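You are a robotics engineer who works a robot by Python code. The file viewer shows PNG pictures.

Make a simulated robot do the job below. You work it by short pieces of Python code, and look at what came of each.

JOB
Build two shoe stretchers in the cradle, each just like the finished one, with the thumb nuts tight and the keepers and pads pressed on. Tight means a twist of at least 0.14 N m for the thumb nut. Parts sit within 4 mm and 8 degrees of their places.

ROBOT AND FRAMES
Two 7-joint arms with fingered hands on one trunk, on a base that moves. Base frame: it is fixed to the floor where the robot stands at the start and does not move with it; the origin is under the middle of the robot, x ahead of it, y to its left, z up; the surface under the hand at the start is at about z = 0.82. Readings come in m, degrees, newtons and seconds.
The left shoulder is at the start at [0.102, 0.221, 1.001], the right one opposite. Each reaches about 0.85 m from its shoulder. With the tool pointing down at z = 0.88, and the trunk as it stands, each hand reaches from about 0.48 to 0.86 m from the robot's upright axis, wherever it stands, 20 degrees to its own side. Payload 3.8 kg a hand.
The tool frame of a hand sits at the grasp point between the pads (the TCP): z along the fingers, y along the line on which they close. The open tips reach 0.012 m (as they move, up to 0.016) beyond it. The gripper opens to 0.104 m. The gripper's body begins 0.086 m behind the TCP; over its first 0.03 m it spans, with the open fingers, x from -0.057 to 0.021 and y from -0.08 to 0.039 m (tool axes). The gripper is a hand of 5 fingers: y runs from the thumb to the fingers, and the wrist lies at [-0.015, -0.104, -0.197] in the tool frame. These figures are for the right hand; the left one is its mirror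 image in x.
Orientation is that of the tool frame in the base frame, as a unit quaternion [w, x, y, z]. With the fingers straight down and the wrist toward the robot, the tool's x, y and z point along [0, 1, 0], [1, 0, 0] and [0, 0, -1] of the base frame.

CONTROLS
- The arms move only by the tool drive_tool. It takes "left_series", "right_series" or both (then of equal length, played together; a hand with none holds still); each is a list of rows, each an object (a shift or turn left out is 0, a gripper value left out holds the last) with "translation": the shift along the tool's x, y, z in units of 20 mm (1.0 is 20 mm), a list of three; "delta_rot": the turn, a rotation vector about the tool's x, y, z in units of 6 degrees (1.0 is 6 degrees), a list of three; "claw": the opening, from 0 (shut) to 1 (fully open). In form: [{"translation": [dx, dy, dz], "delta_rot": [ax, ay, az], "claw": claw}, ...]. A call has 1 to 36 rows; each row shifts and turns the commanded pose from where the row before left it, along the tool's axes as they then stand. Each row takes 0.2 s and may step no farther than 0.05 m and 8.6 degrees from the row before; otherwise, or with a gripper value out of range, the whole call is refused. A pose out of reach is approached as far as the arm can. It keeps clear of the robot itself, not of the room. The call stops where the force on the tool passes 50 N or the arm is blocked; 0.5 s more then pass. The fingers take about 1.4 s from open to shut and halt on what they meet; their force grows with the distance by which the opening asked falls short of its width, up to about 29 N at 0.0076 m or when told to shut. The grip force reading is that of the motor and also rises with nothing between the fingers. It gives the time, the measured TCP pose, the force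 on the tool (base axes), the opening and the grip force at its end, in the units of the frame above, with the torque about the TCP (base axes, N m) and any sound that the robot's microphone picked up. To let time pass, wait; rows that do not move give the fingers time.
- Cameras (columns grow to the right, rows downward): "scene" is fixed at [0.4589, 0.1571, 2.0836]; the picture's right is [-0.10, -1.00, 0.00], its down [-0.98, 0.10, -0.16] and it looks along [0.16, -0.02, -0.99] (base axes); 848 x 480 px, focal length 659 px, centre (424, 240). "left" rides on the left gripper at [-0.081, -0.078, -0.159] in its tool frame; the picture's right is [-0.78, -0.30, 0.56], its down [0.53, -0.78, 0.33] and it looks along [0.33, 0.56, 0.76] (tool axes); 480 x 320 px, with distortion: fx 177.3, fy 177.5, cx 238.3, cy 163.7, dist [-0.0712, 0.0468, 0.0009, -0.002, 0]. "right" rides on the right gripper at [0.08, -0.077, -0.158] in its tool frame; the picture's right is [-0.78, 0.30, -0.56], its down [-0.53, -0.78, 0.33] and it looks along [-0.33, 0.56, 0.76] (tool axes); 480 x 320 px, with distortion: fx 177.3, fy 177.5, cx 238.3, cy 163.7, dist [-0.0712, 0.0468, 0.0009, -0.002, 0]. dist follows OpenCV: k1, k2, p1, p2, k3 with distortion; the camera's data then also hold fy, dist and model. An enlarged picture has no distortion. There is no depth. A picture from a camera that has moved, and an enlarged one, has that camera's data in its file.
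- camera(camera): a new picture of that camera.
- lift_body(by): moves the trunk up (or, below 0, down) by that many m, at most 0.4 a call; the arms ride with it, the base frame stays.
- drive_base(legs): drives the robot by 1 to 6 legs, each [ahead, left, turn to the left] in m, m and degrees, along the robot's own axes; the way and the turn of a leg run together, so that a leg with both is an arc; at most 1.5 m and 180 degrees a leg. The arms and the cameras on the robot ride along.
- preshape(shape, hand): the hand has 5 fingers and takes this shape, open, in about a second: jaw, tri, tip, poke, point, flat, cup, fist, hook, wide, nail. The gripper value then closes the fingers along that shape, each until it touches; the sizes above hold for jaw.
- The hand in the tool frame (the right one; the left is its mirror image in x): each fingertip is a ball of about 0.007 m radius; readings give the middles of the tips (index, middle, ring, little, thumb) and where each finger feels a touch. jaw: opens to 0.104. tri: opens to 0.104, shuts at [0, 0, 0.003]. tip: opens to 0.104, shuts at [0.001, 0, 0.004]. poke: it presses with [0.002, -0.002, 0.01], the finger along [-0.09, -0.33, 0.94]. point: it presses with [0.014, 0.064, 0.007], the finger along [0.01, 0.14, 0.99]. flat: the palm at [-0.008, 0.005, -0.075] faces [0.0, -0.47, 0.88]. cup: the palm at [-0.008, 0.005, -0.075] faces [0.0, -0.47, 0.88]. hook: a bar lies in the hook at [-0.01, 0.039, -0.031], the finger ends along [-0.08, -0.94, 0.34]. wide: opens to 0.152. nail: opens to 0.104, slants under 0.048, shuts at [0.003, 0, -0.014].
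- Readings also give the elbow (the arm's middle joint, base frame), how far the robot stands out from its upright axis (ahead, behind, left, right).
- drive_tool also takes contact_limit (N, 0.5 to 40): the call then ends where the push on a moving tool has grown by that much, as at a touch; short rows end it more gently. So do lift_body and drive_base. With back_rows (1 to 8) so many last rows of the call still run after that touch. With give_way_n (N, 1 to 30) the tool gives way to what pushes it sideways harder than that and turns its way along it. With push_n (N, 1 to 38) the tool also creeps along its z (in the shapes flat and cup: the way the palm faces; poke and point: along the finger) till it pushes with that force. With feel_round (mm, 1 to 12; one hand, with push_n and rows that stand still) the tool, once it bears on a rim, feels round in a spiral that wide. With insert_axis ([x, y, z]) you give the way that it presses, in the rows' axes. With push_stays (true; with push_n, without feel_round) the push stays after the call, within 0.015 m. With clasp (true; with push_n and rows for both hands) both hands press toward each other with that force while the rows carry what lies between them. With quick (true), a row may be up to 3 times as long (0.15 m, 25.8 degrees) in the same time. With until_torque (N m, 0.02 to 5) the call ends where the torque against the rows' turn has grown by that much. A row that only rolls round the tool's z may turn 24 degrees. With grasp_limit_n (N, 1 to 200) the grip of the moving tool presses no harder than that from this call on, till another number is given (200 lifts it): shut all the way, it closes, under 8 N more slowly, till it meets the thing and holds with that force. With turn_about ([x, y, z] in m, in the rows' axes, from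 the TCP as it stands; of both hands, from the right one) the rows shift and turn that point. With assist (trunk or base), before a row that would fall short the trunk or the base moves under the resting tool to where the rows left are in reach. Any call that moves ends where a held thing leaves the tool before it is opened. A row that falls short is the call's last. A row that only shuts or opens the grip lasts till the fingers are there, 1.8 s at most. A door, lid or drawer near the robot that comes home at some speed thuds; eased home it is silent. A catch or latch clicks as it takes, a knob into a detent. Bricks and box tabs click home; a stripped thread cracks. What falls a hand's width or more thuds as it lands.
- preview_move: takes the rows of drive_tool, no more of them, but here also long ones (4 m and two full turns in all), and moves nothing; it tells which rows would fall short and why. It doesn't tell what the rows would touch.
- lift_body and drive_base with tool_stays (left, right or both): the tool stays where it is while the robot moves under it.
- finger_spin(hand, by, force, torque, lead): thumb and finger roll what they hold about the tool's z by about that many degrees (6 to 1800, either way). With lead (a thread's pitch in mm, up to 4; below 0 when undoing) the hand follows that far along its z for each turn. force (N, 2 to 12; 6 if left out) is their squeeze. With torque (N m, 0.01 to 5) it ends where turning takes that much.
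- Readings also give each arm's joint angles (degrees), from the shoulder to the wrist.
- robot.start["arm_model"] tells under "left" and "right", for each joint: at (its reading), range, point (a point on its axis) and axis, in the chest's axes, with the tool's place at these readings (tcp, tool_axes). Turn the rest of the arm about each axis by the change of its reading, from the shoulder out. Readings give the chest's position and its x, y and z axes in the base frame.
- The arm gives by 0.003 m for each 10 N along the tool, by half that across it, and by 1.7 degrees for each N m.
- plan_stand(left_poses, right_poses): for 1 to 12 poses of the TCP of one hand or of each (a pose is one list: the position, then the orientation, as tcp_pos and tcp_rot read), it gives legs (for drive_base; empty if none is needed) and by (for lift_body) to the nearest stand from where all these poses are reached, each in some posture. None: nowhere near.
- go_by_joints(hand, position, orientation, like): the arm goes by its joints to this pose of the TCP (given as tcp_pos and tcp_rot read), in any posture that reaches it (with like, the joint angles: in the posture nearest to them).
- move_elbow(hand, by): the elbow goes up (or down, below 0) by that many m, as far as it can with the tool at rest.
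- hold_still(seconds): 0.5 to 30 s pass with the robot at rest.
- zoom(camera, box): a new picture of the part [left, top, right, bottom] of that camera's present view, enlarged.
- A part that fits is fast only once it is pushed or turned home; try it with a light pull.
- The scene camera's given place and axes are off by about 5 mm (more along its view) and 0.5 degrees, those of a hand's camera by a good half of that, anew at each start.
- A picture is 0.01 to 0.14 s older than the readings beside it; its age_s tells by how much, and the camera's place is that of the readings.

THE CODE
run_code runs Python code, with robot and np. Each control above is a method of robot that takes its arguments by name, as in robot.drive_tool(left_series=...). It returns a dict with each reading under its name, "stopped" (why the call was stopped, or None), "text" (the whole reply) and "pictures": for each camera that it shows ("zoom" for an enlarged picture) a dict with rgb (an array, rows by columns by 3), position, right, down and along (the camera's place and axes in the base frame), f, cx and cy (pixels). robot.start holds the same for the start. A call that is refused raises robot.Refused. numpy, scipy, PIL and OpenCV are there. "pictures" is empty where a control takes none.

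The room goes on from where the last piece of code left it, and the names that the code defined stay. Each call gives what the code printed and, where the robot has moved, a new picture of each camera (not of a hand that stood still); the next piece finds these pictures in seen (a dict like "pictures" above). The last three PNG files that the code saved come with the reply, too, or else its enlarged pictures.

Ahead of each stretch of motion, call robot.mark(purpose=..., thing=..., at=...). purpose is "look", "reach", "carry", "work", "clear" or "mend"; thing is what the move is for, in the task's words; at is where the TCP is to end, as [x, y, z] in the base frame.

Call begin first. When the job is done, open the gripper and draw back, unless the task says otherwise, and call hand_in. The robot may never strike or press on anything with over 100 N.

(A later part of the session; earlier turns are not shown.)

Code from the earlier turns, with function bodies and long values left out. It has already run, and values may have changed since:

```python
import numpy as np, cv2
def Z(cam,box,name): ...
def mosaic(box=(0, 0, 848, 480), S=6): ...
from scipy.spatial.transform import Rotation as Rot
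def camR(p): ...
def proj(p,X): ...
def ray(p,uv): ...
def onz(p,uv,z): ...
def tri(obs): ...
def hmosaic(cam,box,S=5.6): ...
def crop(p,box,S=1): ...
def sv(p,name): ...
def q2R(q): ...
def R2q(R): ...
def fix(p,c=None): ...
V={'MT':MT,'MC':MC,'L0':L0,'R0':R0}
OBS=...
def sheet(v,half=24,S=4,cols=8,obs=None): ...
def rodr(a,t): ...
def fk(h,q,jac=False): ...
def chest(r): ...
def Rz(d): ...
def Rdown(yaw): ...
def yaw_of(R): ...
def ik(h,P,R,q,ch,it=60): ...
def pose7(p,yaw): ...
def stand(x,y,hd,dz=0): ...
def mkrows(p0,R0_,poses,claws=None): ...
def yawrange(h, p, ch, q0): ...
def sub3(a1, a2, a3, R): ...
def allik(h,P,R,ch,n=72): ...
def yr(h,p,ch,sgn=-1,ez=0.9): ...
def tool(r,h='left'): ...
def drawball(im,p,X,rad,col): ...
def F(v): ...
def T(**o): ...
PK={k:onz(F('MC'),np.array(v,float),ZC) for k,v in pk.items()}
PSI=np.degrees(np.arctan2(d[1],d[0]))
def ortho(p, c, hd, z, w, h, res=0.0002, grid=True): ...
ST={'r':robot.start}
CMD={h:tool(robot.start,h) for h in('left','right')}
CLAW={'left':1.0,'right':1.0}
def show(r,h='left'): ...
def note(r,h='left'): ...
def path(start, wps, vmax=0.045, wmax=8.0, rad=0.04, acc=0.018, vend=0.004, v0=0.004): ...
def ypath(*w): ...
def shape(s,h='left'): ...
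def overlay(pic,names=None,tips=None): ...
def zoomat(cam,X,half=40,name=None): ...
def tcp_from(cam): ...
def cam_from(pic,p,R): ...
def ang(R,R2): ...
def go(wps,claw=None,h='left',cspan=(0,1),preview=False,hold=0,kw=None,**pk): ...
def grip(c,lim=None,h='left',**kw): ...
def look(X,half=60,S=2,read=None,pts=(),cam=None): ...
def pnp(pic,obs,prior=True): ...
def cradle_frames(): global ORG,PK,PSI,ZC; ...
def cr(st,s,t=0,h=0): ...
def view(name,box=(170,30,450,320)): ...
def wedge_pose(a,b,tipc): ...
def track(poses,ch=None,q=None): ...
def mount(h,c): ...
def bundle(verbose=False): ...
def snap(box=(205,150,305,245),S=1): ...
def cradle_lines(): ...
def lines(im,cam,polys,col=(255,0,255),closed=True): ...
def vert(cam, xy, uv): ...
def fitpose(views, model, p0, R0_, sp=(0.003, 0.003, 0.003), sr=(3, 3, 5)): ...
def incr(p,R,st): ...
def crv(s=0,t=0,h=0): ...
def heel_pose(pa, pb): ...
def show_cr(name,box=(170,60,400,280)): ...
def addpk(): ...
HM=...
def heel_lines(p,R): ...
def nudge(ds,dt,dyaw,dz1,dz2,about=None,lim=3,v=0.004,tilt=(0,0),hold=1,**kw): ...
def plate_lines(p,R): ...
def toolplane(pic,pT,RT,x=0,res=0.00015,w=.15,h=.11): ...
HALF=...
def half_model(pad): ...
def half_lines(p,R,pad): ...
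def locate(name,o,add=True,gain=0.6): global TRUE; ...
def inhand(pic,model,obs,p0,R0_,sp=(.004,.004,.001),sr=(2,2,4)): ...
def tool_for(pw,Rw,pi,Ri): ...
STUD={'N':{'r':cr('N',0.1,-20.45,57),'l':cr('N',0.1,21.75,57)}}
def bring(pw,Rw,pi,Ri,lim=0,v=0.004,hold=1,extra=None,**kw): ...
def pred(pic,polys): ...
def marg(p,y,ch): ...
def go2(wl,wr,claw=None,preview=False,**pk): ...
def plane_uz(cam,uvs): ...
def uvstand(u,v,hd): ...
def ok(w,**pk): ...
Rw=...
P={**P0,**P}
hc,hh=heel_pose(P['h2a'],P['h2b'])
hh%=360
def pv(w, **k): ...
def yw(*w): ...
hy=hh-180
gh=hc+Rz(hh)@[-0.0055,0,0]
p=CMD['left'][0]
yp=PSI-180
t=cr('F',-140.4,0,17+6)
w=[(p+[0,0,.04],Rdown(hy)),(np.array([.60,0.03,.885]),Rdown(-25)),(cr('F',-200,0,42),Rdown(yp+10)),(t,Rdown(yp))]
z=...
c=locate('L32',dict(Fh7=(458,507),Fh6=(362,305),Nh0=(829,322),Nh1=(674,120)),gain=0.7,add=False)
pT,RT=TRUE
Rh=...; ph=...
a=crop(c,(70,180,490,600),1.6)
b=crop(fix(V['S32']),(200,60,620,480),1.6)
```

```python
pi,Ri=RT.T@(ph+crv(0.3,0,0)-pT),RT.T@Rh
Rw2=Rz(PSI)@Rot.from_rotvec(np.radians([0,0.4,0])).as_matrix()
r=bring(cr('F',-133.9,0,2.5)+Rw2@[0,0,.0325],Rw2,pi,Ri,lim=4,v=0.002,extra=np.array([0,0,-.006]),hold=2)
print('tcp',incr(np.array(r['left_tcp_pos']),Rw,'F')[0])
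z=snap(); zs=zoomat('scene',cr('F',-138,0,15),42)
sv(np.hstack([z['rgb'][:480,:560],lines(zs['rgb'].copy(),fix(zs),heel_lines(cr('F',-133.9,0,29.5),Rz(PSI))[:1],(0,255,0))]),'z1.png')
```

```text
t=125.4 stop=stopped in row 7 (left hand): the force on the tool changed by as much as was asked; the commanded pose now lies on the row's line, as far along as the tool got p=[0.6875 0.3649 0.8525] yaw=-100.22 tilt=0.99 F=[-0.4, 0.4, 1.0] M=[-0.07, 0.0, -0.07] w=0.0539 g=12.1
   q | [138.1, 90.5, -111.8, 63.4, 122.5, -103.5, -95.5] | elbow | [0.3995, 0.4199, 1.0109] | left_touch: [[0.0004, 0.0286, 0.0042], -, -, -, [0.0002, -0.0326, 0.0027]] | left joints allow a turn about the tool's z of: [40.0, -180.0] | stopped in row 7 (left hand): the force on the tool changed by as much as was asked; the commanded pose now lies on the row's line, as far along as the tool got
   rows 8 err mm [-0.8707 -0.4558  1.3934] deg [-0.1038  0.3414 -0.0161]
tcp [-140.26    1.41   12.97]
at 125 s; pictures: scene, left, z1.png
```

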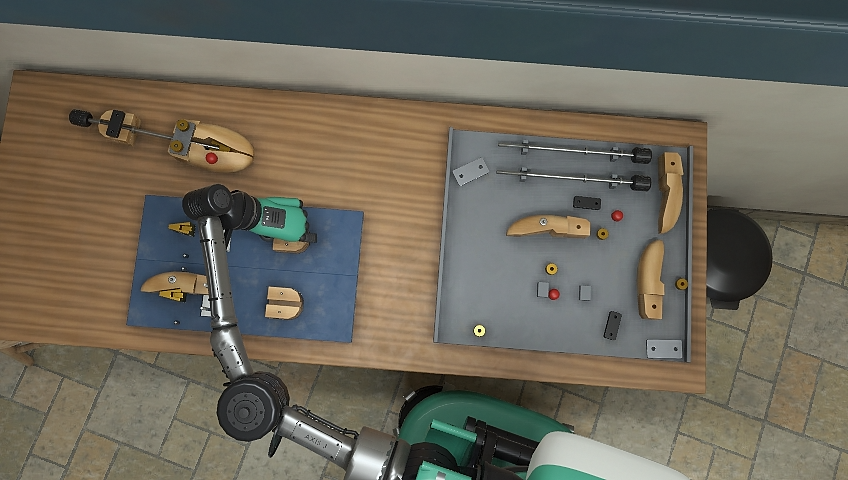

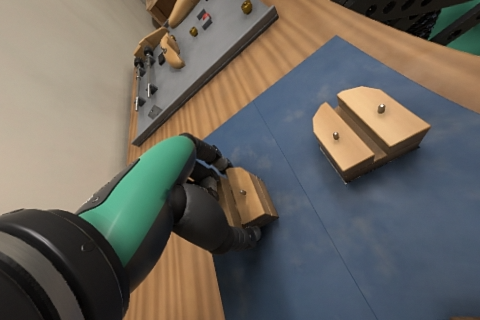

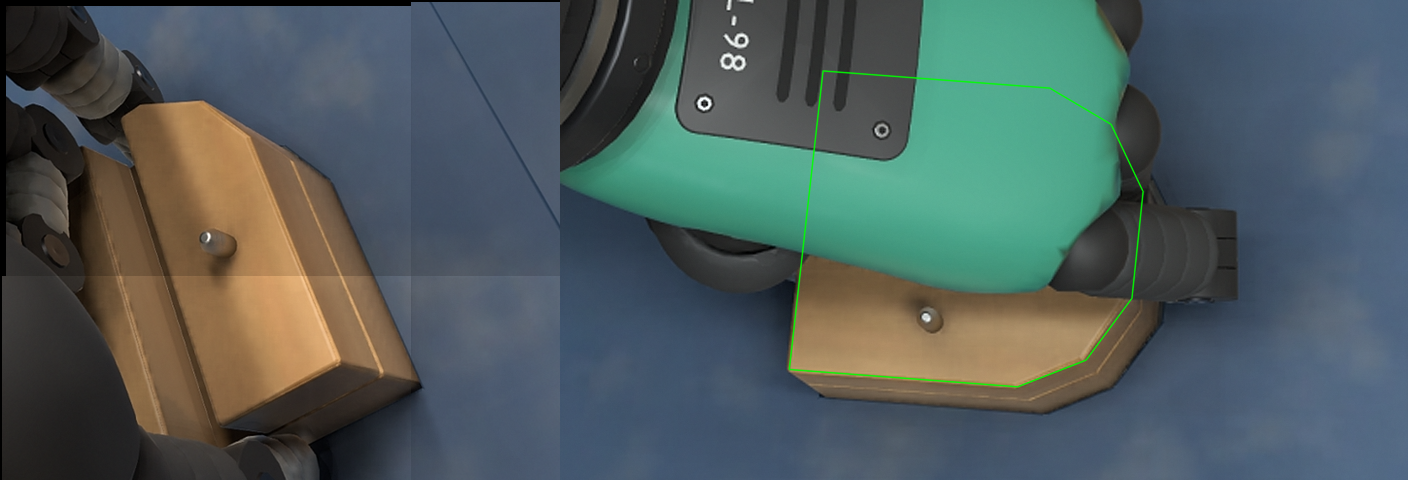

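```python
np.set_printoptions(precision=4,suppress=True,linewidth=200)
for k,v in P.items(): print(k,np.round(v,4),list(OBS.get(k,{}).keys()))
print(HALF); print(list(V.keys())); print(CMD['left'],CLAW); print(STUD)
print(ST['r']['text'])
```

```text
s1a [0.7782 0.0334 0.832 ] ['MT', 'L0', 'R0', 'L3', 'R1', 'L10', 'L23', 'L24']
s1b [ 0.7921 -0.0062  0.832 ] ['MT', 'L0', 'R0', 'L1', 'L2', 'L3', 'R1', 'L10', 'L23']
p1far [ 0.6983 -0.008   0.8891] ['MT', 'L0', 'R0', 'L1', 'L2']
p1near [ 0.6568 -0.0076  0.889 ] ['MT', 'L0', 'R0', 'L1', 'L2']
p1c1 [0.7111 0.0101 0.8315] ['MT', 'L0']
p1c2 [ 0.7109 -0.0269  0.8316] ['MT', 'L0', 'R0', 'L1', 'L2']
p1c3 [0.6449 0.0106 0.8315] ['MT', 'L0', 'R0', 'L1']
p1c4 [ 0.6443 -0.0259  0.8316] ['MT', 'L0', 'R0', 'L1', 'L2']
h1a [0.5661 0.0384 0.8703] ['MT', 'L0', 'R0', 'L3', 'L4', 'R1', 'L7']
h1b [0.5505 0.0081 0.8704] ['MT', 'L0', 'R0', 'L3', 'L4', 'R1', 'L7']
Ahole [ 0.6479 -0.1706  0.8663] ['MT', 'L0', 'R0', 'L1', 'R1']
Astud [ 0.6647 -0.1065  0.8733] ['MT', 'L0', 'R0', 'L1', 'L2', 'L3', 'L23']
Bhole [ 0.4956 -0.0461  0.8663] ['MT', 'L0', 'R0', 'R1', 'L7', 'L17']
Bstud [ 0.5591 -0.0643  0.8733] ['MT', 'L0', 'R0', 'L1', 'L7']
n1 [0.4769 0.0362 0.844 ] ['MT', 'L0', 'R0', 'L4', 'R1', 'L17']
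n2 [ 0.5768 -0.1142  0.844 ] ['MT', 'L0', 'R0', 'L1', 'R1', 'L7', 'L30']
n3 [ 0.6333 -0.2215  0.844 ] ['MT', 'R0']
n4 [ 0.5216 -0.3561  0.844 ] ['MT', 'R0', 'L26']
k1a [ 0.7015 -0.1863  0.8372] ['MT', 'L0', 'R0', 'L1']
k1b [ 0.6941 -0.2195  0.8373] ['MT', 'L0', 'R0', 'L1']
k2a [ 0.4743 -0.2221  0.8372] ['MT', 'R0', 'R1', 'L17', 'L26', 'L27', 'L30']
k2b [ 0.443  -0.2087  0.8372] ['MT', 'R0', 'R1', 'L17', 'L26', 'L30']
s2a [ 0.4079 -0.2854  0.832 ] ['MT', 'R0']
p2far [ 0.5671 -0.221   0.8891] ['MT', 'R0', 'L26', 'L27']
p2near [ 0.5285 -0.2056  0.8891] ['MT', 'R0', 'L26', 'L27']
p2c3 [ 0.5235 -0.1847  0.8316] ['MT', 'R0', 'L26']
p2c4 [ 0.5101 -0.2183  0.8315] ['MT', 'R0', 'L26', 'L27']
h2a [ 0.454  -0.1196  0.8703] ['MT', 'R0', 'R1', 'L17', 'L30']
h2b [ 0.4629 -0.1525  0.8703] ['MT', 'R0', 'R1', 'L17', 'L26', 'L30']
cFR [0.7267 0.2295 0.8394] ['MC', 'L0', 'R0', 'R1', 'L23']
cNR [0.4819 0.2753 0.8396] ['MC', 'L0', 'L4']
cNL [0.5594 0.6885 0.8396] ['MC', 'L0', 'L6']
pkN1 [0.6297 0.5389 0.8395] ['MC', 'L0', 'L6']
pkN2 [0.6224 0.5    0.8396] ['MC', 'L0', 'L6', 'L14', 'L19', 'L20']
pkN3 [0.5616 0.5517 0.8395] ['MC', 'L0', 'L4', 'L6', 'L19', 'L20']
pkN4 [0.5542 0.5129 0.8397] ['MC', 'L0', 'L4', 'L6', 'L9', 'L14', 'L19', 'L20']
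w1a [0.6611 0.0603 0.8596] ['MT', 'L0', 'R0', 'L3', 'L4', 'L7', 'L10', 'L11', 'L23', 'L24']
w1b [0.6545 0.039  0.8597] ['MT', 'L0', 'R0', 'L3', 'L4', 'L7', 'L10', 'L11', 'L23', 'L24']
w2a [0.5159 0.0955 0.8597] ['MT', 'L0', 'R0', 'L4']
w2b [0.5157 0.0738 0.8596] ['MT', 'L0', 'R0', 'L4']
w2c [0.4775 0.0885 0.8597] ['MT', 'L0', 'R0', 'L4']
w2d [0.4777 0.0817 0.8596] ['MT', 'L0', 'L4']
q1near [0.6864 0.1111 0.8807] ['L4', 'L3', 'R1', 'L10', 'L11']
q1far [0.728  0.1049 0.8807] ['L3', 'R1', 'L10', 'L11']
q1c3 [0.6767 0.1302 0.8245] ['L4', 'L3', 'R1', 'L10']
q1c4 [0.6714 0.0946 0.8246] ['L4', 'L3', 'L10', 'L11']
Fp0 [0.7526 0.5154 0.8395] ['MC', 'L6', 'L14', 'L15', 'L19', 'L20', 'L25']
Fp1 [0.7451 0.4766 0.8395] ['MC', 'L6', 'L14', 'L15', 'L19', 'L20', 'L25', 'L29']
Fp2 [0.6772 0.4896 0.8396] ['MC', 'L6', 'L14', 'L15', 'L19', 'L20', 'L25', 'L29']
Fp3 [0.6844 0.5283 0.8395] ['MC', 'L6', 'L14', 'L15', 'L25', 'L29']
Fw0 [0.736  0.5908 0.8395] ['MC', 'L6']
Fw1 [0.7358 0.5499 0.8394] ['MC', 'L6']
Fw2 [0.7125 0.5542 0.8396] ['MC', 'L6']
Fw3 [0.7272 0.5923 0.8396] ['MC', 'L6']
Fh0 [0.7231 0.3918 0.8396] ['MC', 'L6', 'L9', 'L29']
Fh7 [0.6669 0.4025 0.8396] ['MC', 'L6', 'L19', 'L20']
Nh0 [0.6005 0.4151 0.8395] ['MC', 'L6', 'L4', 'L14', 'L15']
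Nh7 [0.5439 0.4257 0.8394] ['MC', 'L6', 'L4']
Nh1 [0.5924 0.3726 0.8395] ['MC', 'L6']
Nw1 [0.6132 0.573  0.8395] ['MC', 'L6']
Nw2 [0.5893 0.5776 0.8395] ['MC', 'L6', 'L19', 'L20']
post0 [0.7752 0.5511 0.8524] ['L6', 'MC', 'L14', 'L15', 'L25']
post1 [0.6767 0.5699 0.8526] ['L6', 'MC', 'L25', 'L29']
post2 [0.6526 0.5745 0.8525] ['L6', 'MC', 'L25']
post3 [0.5537 0.5933 0.8525] ['L6', 'MC', 'L14', 'L15', 'L19', 'L20']
mn1 [0.9215 0.5508 0.8815] ['L6', 'MC']
mn2 [0.8814 0.5644 0.8821] ['L6', 'MC']
Fh1 [0.7152 0.3492 0.8395] []
Fh2 [0.7069 0.3387 0.8395] []
Fh3 [0.693  0.3338 0.8395] []
Fh4 [0.674  0.3373 0.8395] []
Fh5 [0.6625 0.3474 0.8395] []
Fh6 [0.6588 0.3604 0.8395] []
Np0 [0.6299 0.5385 0.8395] []
Np1 [0.6225 0.5001 0.8395] []
Np2 [0.5542 0.5128 0.8395] []
Np3 [0.5616 0.5515 0.8395] []
Nw0 [0.6133 0.614  0.8395] []
Nw3 [0.6043 0.6157 0.8395] []
Nh2 [0.5842 0.362  0.8395] []
Nh3 [0.5704 0.3569 0.8395] []
Nh4 [0.5507 0.3607 0.8395] []
Nh5 [0.5393 0.3707 0.8395] []
Nh6 [0.5358 0.3837 0.8395] []
w1c [0.6218 0.0644 0.8595] []
w1d [0.6198 0.0575 0.8595] []
{'hole': (0, 0, 0), 'rit': (-21.6, 14.6, -0.8), 'rib': (-21.5, 14.6, -37.3), 'c1': (-21.8, -9.7, -0.5), 'c2': (-13.9, -15.9, -0.7), 'oft': (21.4, -20, -0.8), 'ift': (21.7, 14.4, -0.8), 'neck': (22, 14.7, 7.8), 'sht': (42.1, 14.7, 4.8), 'notch': (49.1, 7.2, 2.9), 'bend': (106.3, 18.4, -11.1), 'shb': (42, 14.8, -37.3), 'bendb': (106, 18.4, -37.3), 'tipb': (130.5, 18.4, -37.3), 'stud': (65.8, -6.4, 7.1), 'c1b': (-21.8, -9.7, -37.3)}
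['MT', 'MC', 'L0', 'R0', 'L1', 'L2', 'L3', 'R1', 'L4', 'L5', 'L6', 'L6s', 'L7', 'L8', 'L9', 'S9', 'L10', 'L11', 'L12', 'L13', 'L14', 'S14', 'L15', 'S15', 'L16', 'L17', 'L18', 'S18', 'L19', 'S19', 'L20', 'S20', 'L21', 'S21', 'S22', 'MT2', 'L23', 'L24', 'L25', 'S25', 'L26', 'L27', 'L28', 'L29', 'S29', 'L30', 'S30', 'L31', 'L32', 'S32']
(array([0.6875, 0.3649, 0.8525]), array([[ 0.9842, -0.177 , -0.0028],
       [-0.1769, -0.9841,  0.0166],
       [-0.0057, -0.0159, -0.9999]])) {'left': 0.0, 'right': 1.0}
{'N': {'r': array([0.6121, 0.522 , 0.8965]), 'l': array([0.5707, 0.5298, 0.8965])}, 'F': {'r': array([0.7355, 0.4992, 0.8965]), 'l': array([0.6941, 0.5062, 0.8965])}}
clock: 125.4
left_tcp_pos: [0.6875, 0.3649, 0.8525]
left_tcp_rot: [-0.007, 0.996, -0.089, -0.005]
left_force: [-0.4, 0.4, 1.0]
left_moment: [-0.07, 0.0, -0.07]
left_gripper_width: 0.0539
left_grasp_force: 12.1
left_shape: tip
left_fingertips: [[-0.0002, 0.0315, 0.003], [0.0078, -0.0015, -0.0589], [0.025, -0.0046, -0.0654], [0.0374, -0.0059, -0.0714], [-0.0003, -0.0378, 0.0027]]
left_touch: [[0.0004, 0.0286, 0.0042], -, -, -, [0.0002, -0.0326, 0.0027]]
left_joint angles: [138.1, 90.5, -111.8, 63.4, 122.5, -103.5, -95.5]
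left_elbow: [0.3995, 0.4199, 1.0109]
right_tcp_pos: [0.2391, -0.4722, 1.1081]
right_tcp_rot: [-0.001, 0.888, 0.461, 0.001]
right_force: [0.2, -0.4, -0.7]
right_moment: [0.0, 0.02, -0.05]
right_gripper_width: 0.1037
right_grasp_force: 0.0
right_shape: jaw
right_fingertips: [[0.0063, 0.0583, 0.0026], [-0.0116, 0.0586, 0.0045], [-0.0284, 0.0588, -0.0004], [-0.0434, 0.0569, -0.0194], [0.0006, -0.0595, 0.0018]]
right_joint angles: [145.6, 87.2, -64.2, 120.0, -81.3, 116.3, -138.4]
right_elbow: [-0.0375, -0.5077, 1.0435]
left joints allow a turn about the tool's z of: [40.0, -180.0]
trunk travel left (down, up): [-0.107, 0.35]
robot x, y, heading: [0.0674, 0.0037, -25.0]
stands out: [0.479, 0.381, 0.749, 0.578]
chest position: [0.1227, -0.019, 1.0217]
chest axes: [[0.8608, -0.4011, -0.3132], [0.4224, 0.9064, 0.0001], [0.2839, -0.1324, 0.9497]]
stopped in row 7 (left hand): the force on the tool changed by as much as was asked; the commanded pose now lies on the row's line, as far along as the tool got
at 125 s; pictures: none, as the robot has not moved
```

```python
s=robot.camera(camera='scene')['pictures']['scene']; sv(s,'z1.png')
sv(V['MT2'],'z2.png'); sv(V['MC'],'z3.png'); print(V['MT2']['rgb'].shape,V['MC']['rgb'].shape)
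```

```text
(1560, 1740, 3) (1550, 1900, 3)
at 125 s; pictures: z1.png, z2.png, z3.png
```

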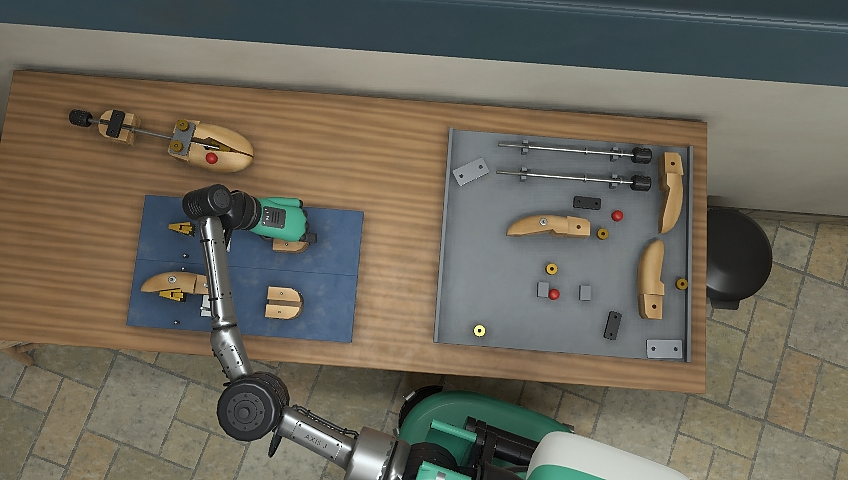

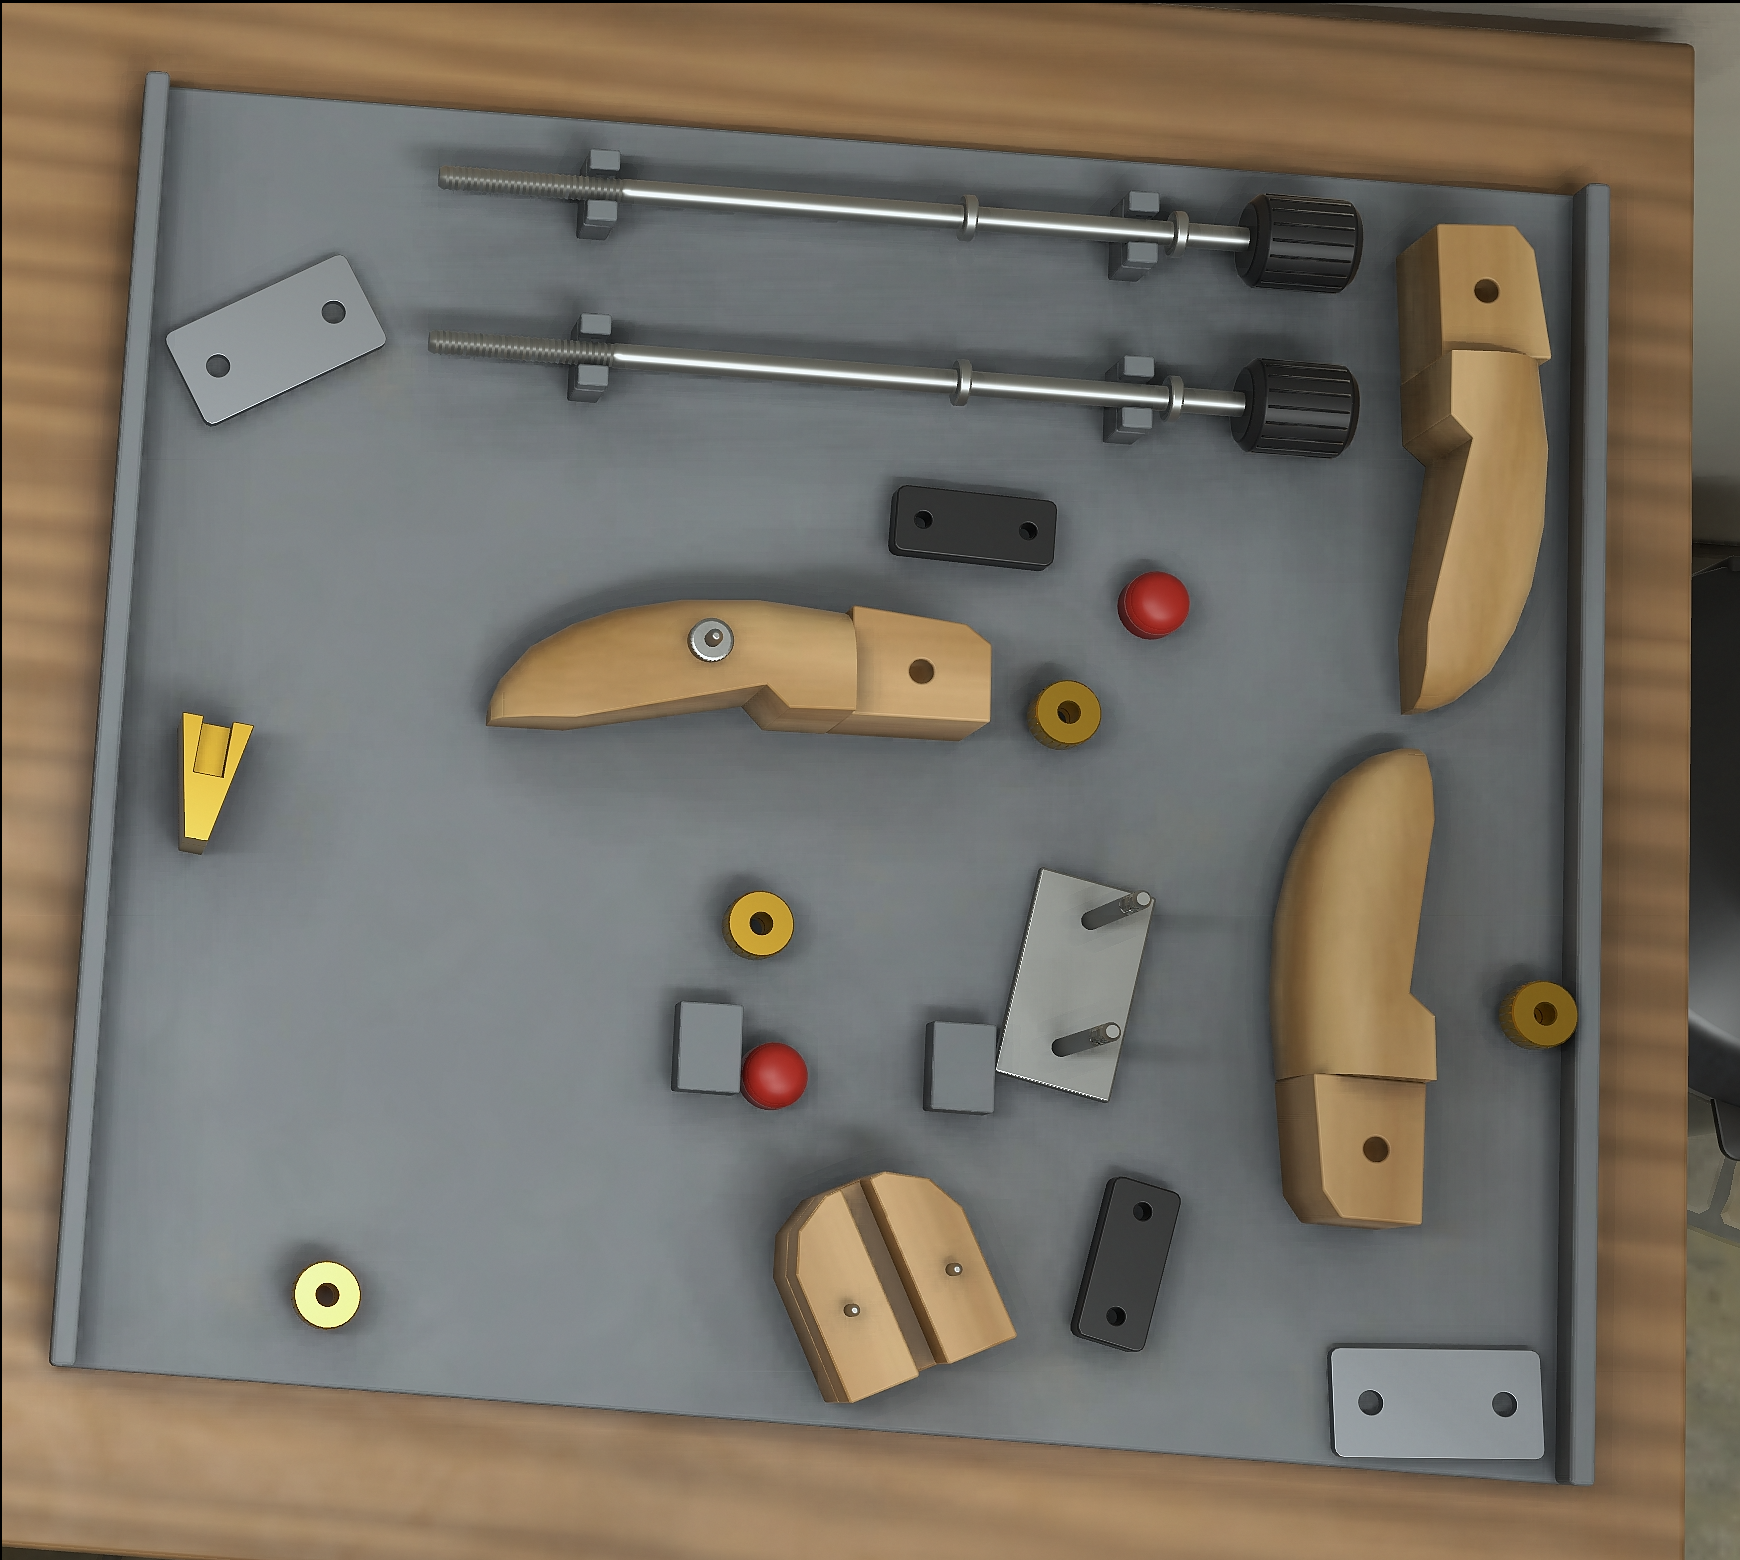

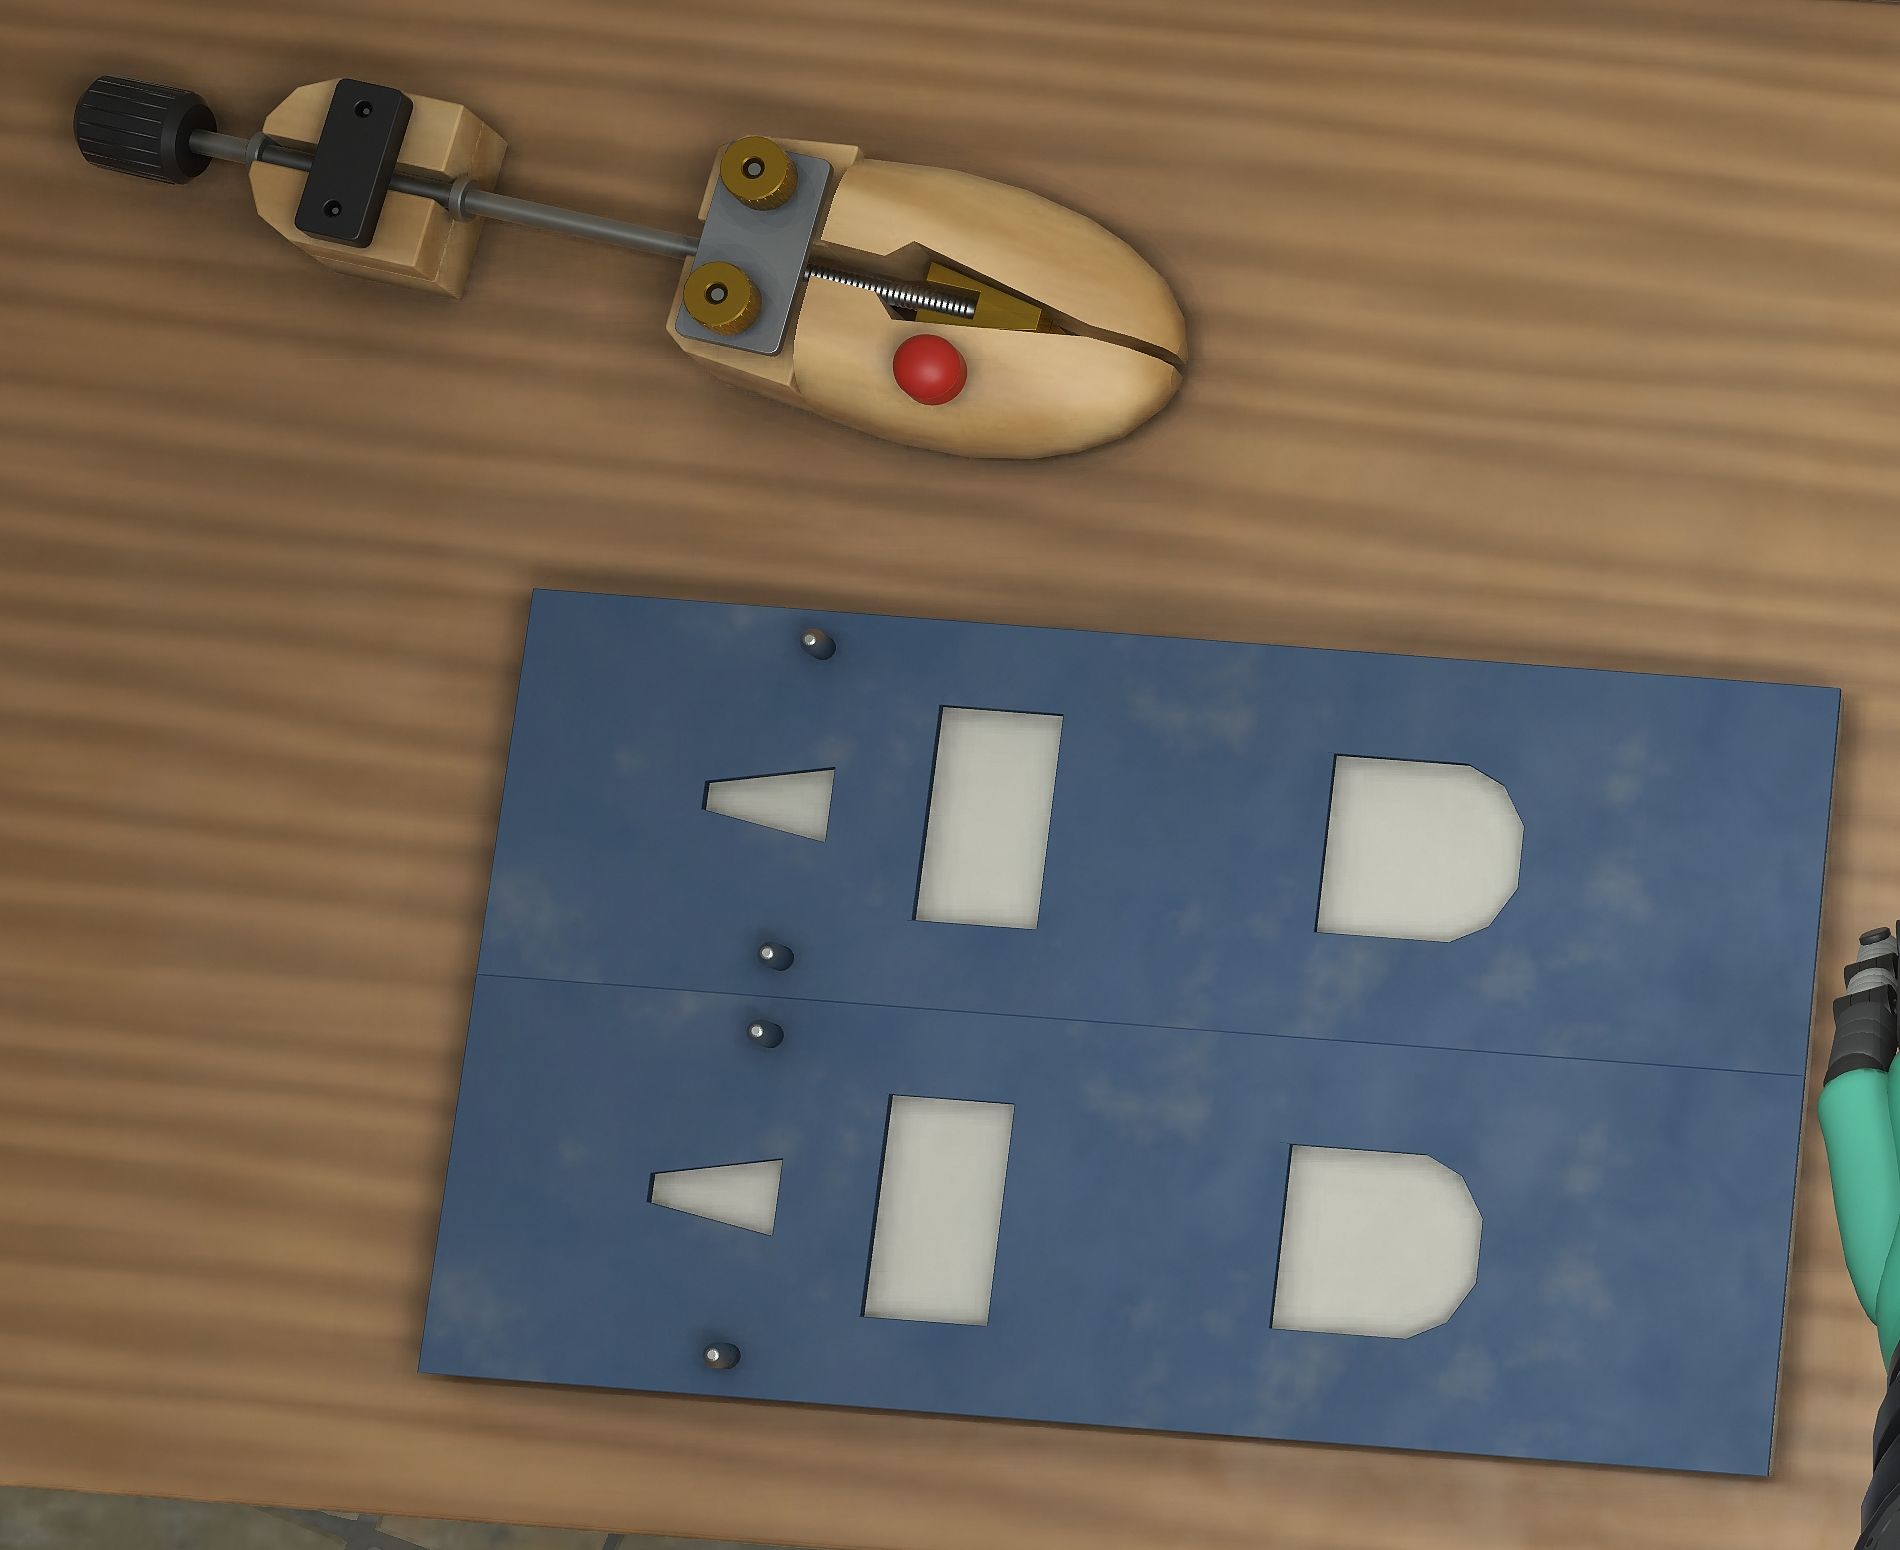

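```python
h0=onz(F('MT2'),np.array([1376.,1149]),0.8663); print(h0)
oD={'hole':(1376,1149),'rit':(1421,1224),'c1':(1337,1223),'c2':(1323,1201),'oft':(1315,1075),'ift':(1426,1081),'neck':(1437,1080),'sht':(1435,1016),'notch':(1411,993)}
pD,RD_=fitpose([(F('MT2'),oD)],half_model(False),h0,Rz(-8),sp=(.003,.003,.0002),sr=(.2,.2,8))
print(pD,np.degrees(Rot.from_matrix(RD_).as_rotvec()))
for i,v in enumerate(['L26','L27']):
    sv(lines(V[v]['rgb'].copy(),F(v),half_lines(pD,RD_,False),(0,255,0)),f'z{i+1}.png')
sv(crop(dict(V['MT2'],rgb=lines(V['MT2']['rgb'].copy(),F('MT2'),half_lines(pD,RD_,False),(0,255,0))),(1200,700,1650,1300),2),'z3.png')
```

```text
[ 0.4849 -0.2878  0.8663]
fit res [1.1, 0.7, 0.0, 0.7, 5.3, -5.1, -0.1, -10.8, -0.9, -0.5, -0.6, 2.9, -0.3, 1.0, 0.4, 0.6, -1.3, -0.6]
  shift [-0.2543 -0.2943  0.0089] turn [-0.0287 -0.0686 -3.6583] sd [0.15 0.15 0.2 ] [0.2  0.21 0.28]
[ 0.4846 -0.2881  0.8663] [ -0.0239  -0.0705 -11.6583]
at 125 s; pictures: z1.png, z2.png, z3.png
```

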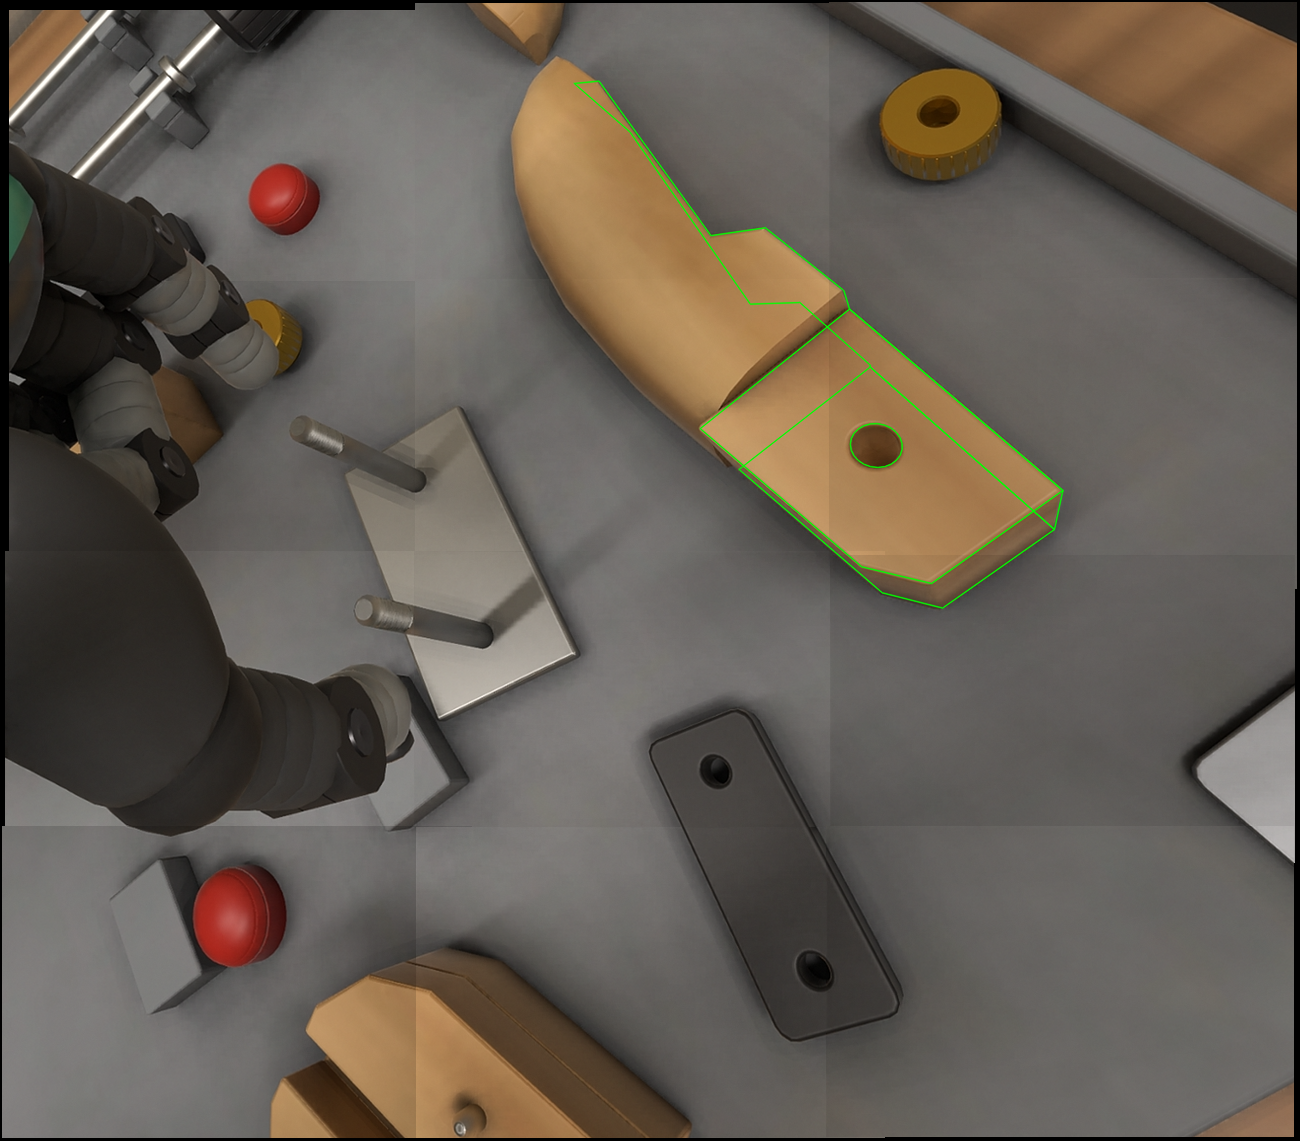

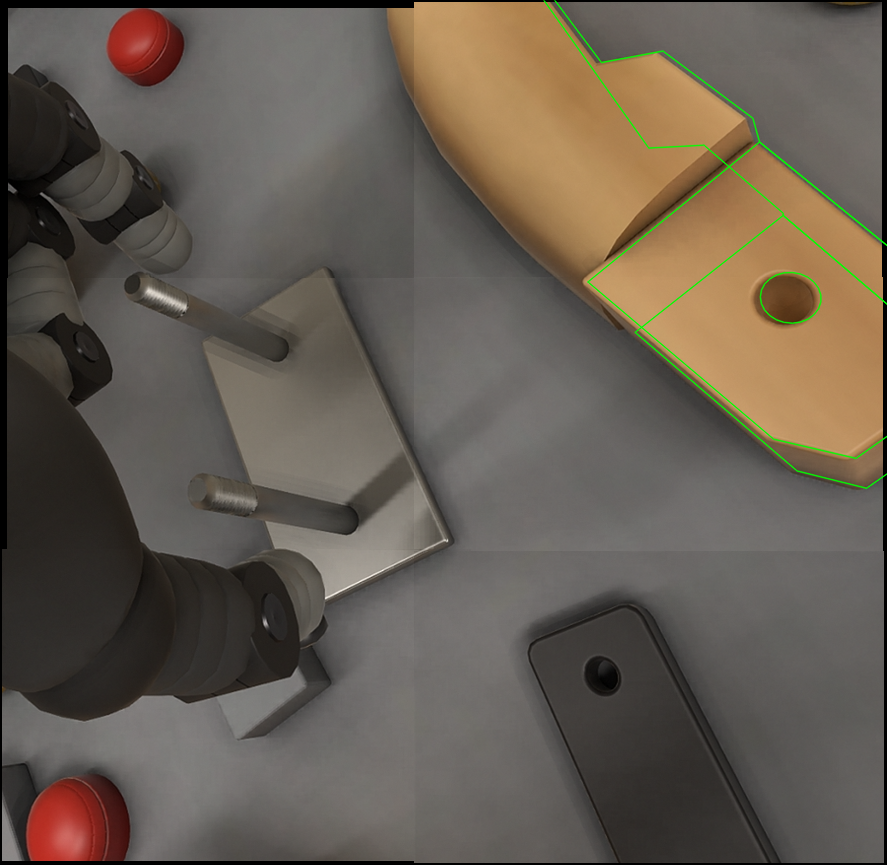

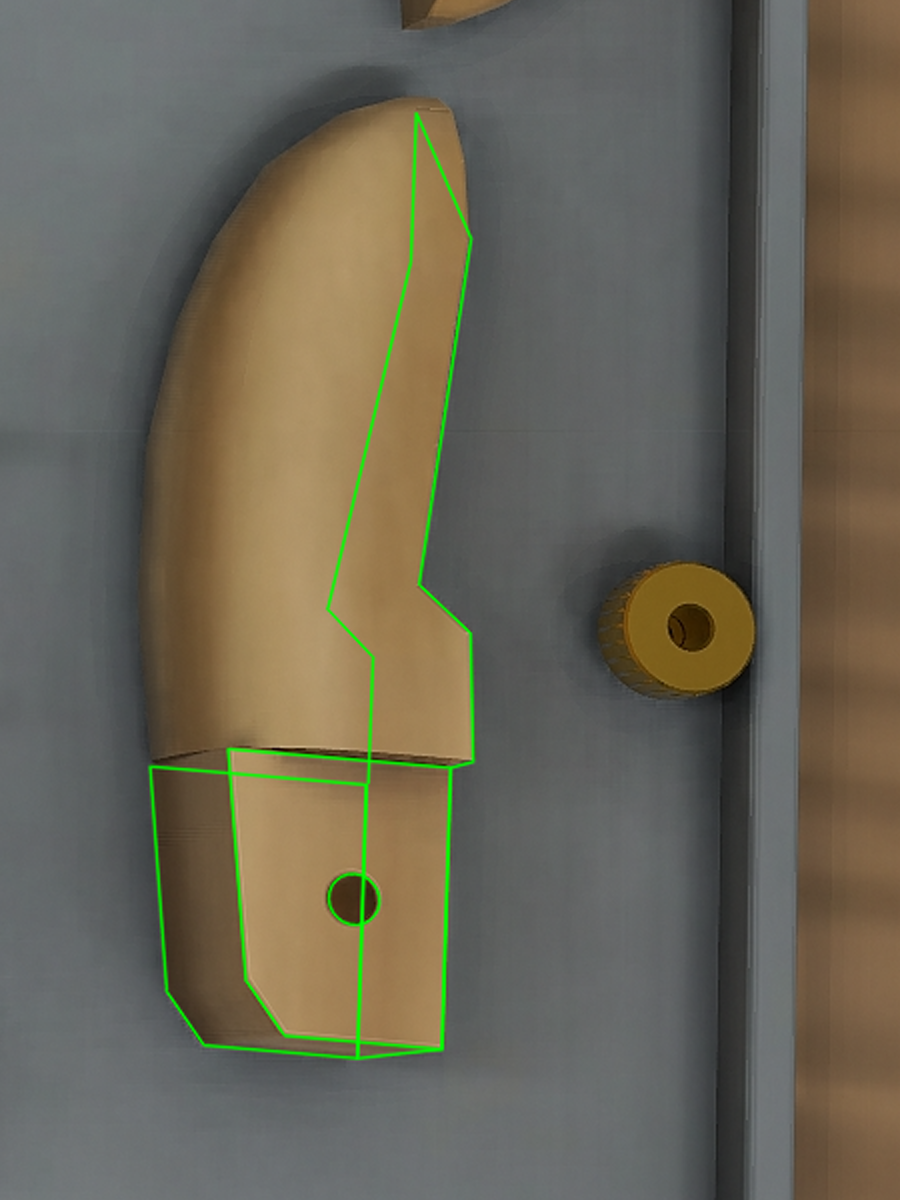

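```python
RD_=Rz(-11.66); gD=pD+RD_@np.array([17,1.3,-5])/1000; yD=-101.66; print(gD)
p0=CMD['left'][0]
w=ypath((*(p0+[0,0,0.075]),-100.2),(0.60,0.05,0.96,-101),(*(gD+[0,0,0.075]),yD),(*(gD+[0,0,0.04]),yD))
if ok(w):
    robot.mark(purpose='clear',thing='heel block',at=[float(v) for v in p0+[0,0,0.06]])
    grip(0.68)
    robot.mark(purpose='reach',thing='toe half',at=[float(v) for v in gD])
    r=go(w)
    r=shape('tri')
    z=view('L33',(170,90,400,290)); sv(lines(overlay(z,tips=r),fix(z),half_lines(pD,RD_,False),(0,255,0)),'z1.png')
```

```text
[ 0.5015 -0.2902  0.8613]
20 rows: every row is in reach
t=126.9 stop=None p=[0.6875 0.3649 0.8522] yaw=-100.10 tilt=1.08 F=[-0.1, -0.1, 0.7] M=[-0.01, 0.01, -0.02] w=0.0732 g=0.1
   q | [138.2, 90.5, -111.8, 63.5, 122.4, -103.5, -95.5] | elbow | [0.3995, 0.4199, 1.0109] | left_mean force: [0.24, -0.01, 1.04] | left_touch: [[-0.0035, 0.0484, 0.0105], -, -, -, -] | right_mean force: [-0.13, 0.05, 0.17] | left joints allow a turn about the tool's z of: [40.0, -180.0]
   tips [[-0.0005, 0.0448, 0.0034], [0.0073, -0.0048, -0.0484], [-0.0001, -0.0441, 0.0038]]
t=131.4 stop=None p=[ 0.5017 -0.2914  0.9024] yaw=-101.59 tilt=0.47 F=[-0.9, 0.2, 0.2] M=[0.0, -0.01, -0.02] w=0.0717 g=0.1
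   q | [133.0, 22.8, -105.7, 93.4, 121.7, -47.4, -14.2] | elbow | [0.5177, 0.1348, 1.1269] | left joints allow a turn about the tool's z of: [90.0, -90.0]
   rows 20 err mm [ 0.1663 -1.1589  1.0911] deg [-0.0674  0.4676  0.0678]
t=132.3 stop=None p=[ 0.5022 -0.2915  0.9024] yaw=-101.59 tilt=0.34 F=[0.1, 0.1, -0.3] M=[-0.03, -0.02, 0.01] w=0.0941 g=0.1
   q | [133.0, 22.8, -105.7, 93.4, 121.7, -47.3, -14.2] | elbow | [0.5193, 0.1381, 1.1256]
[[-0.0089, 0.0578, 0.0027], [0.0094, 0.0523, 0.005], [0.0251, -0.0077, -0.0552], [0.036, -0.0077, -0.0613], [-0.0001, -0.06, 0.0024]]
at 135 s; pictures: scene, left, z1.png
```

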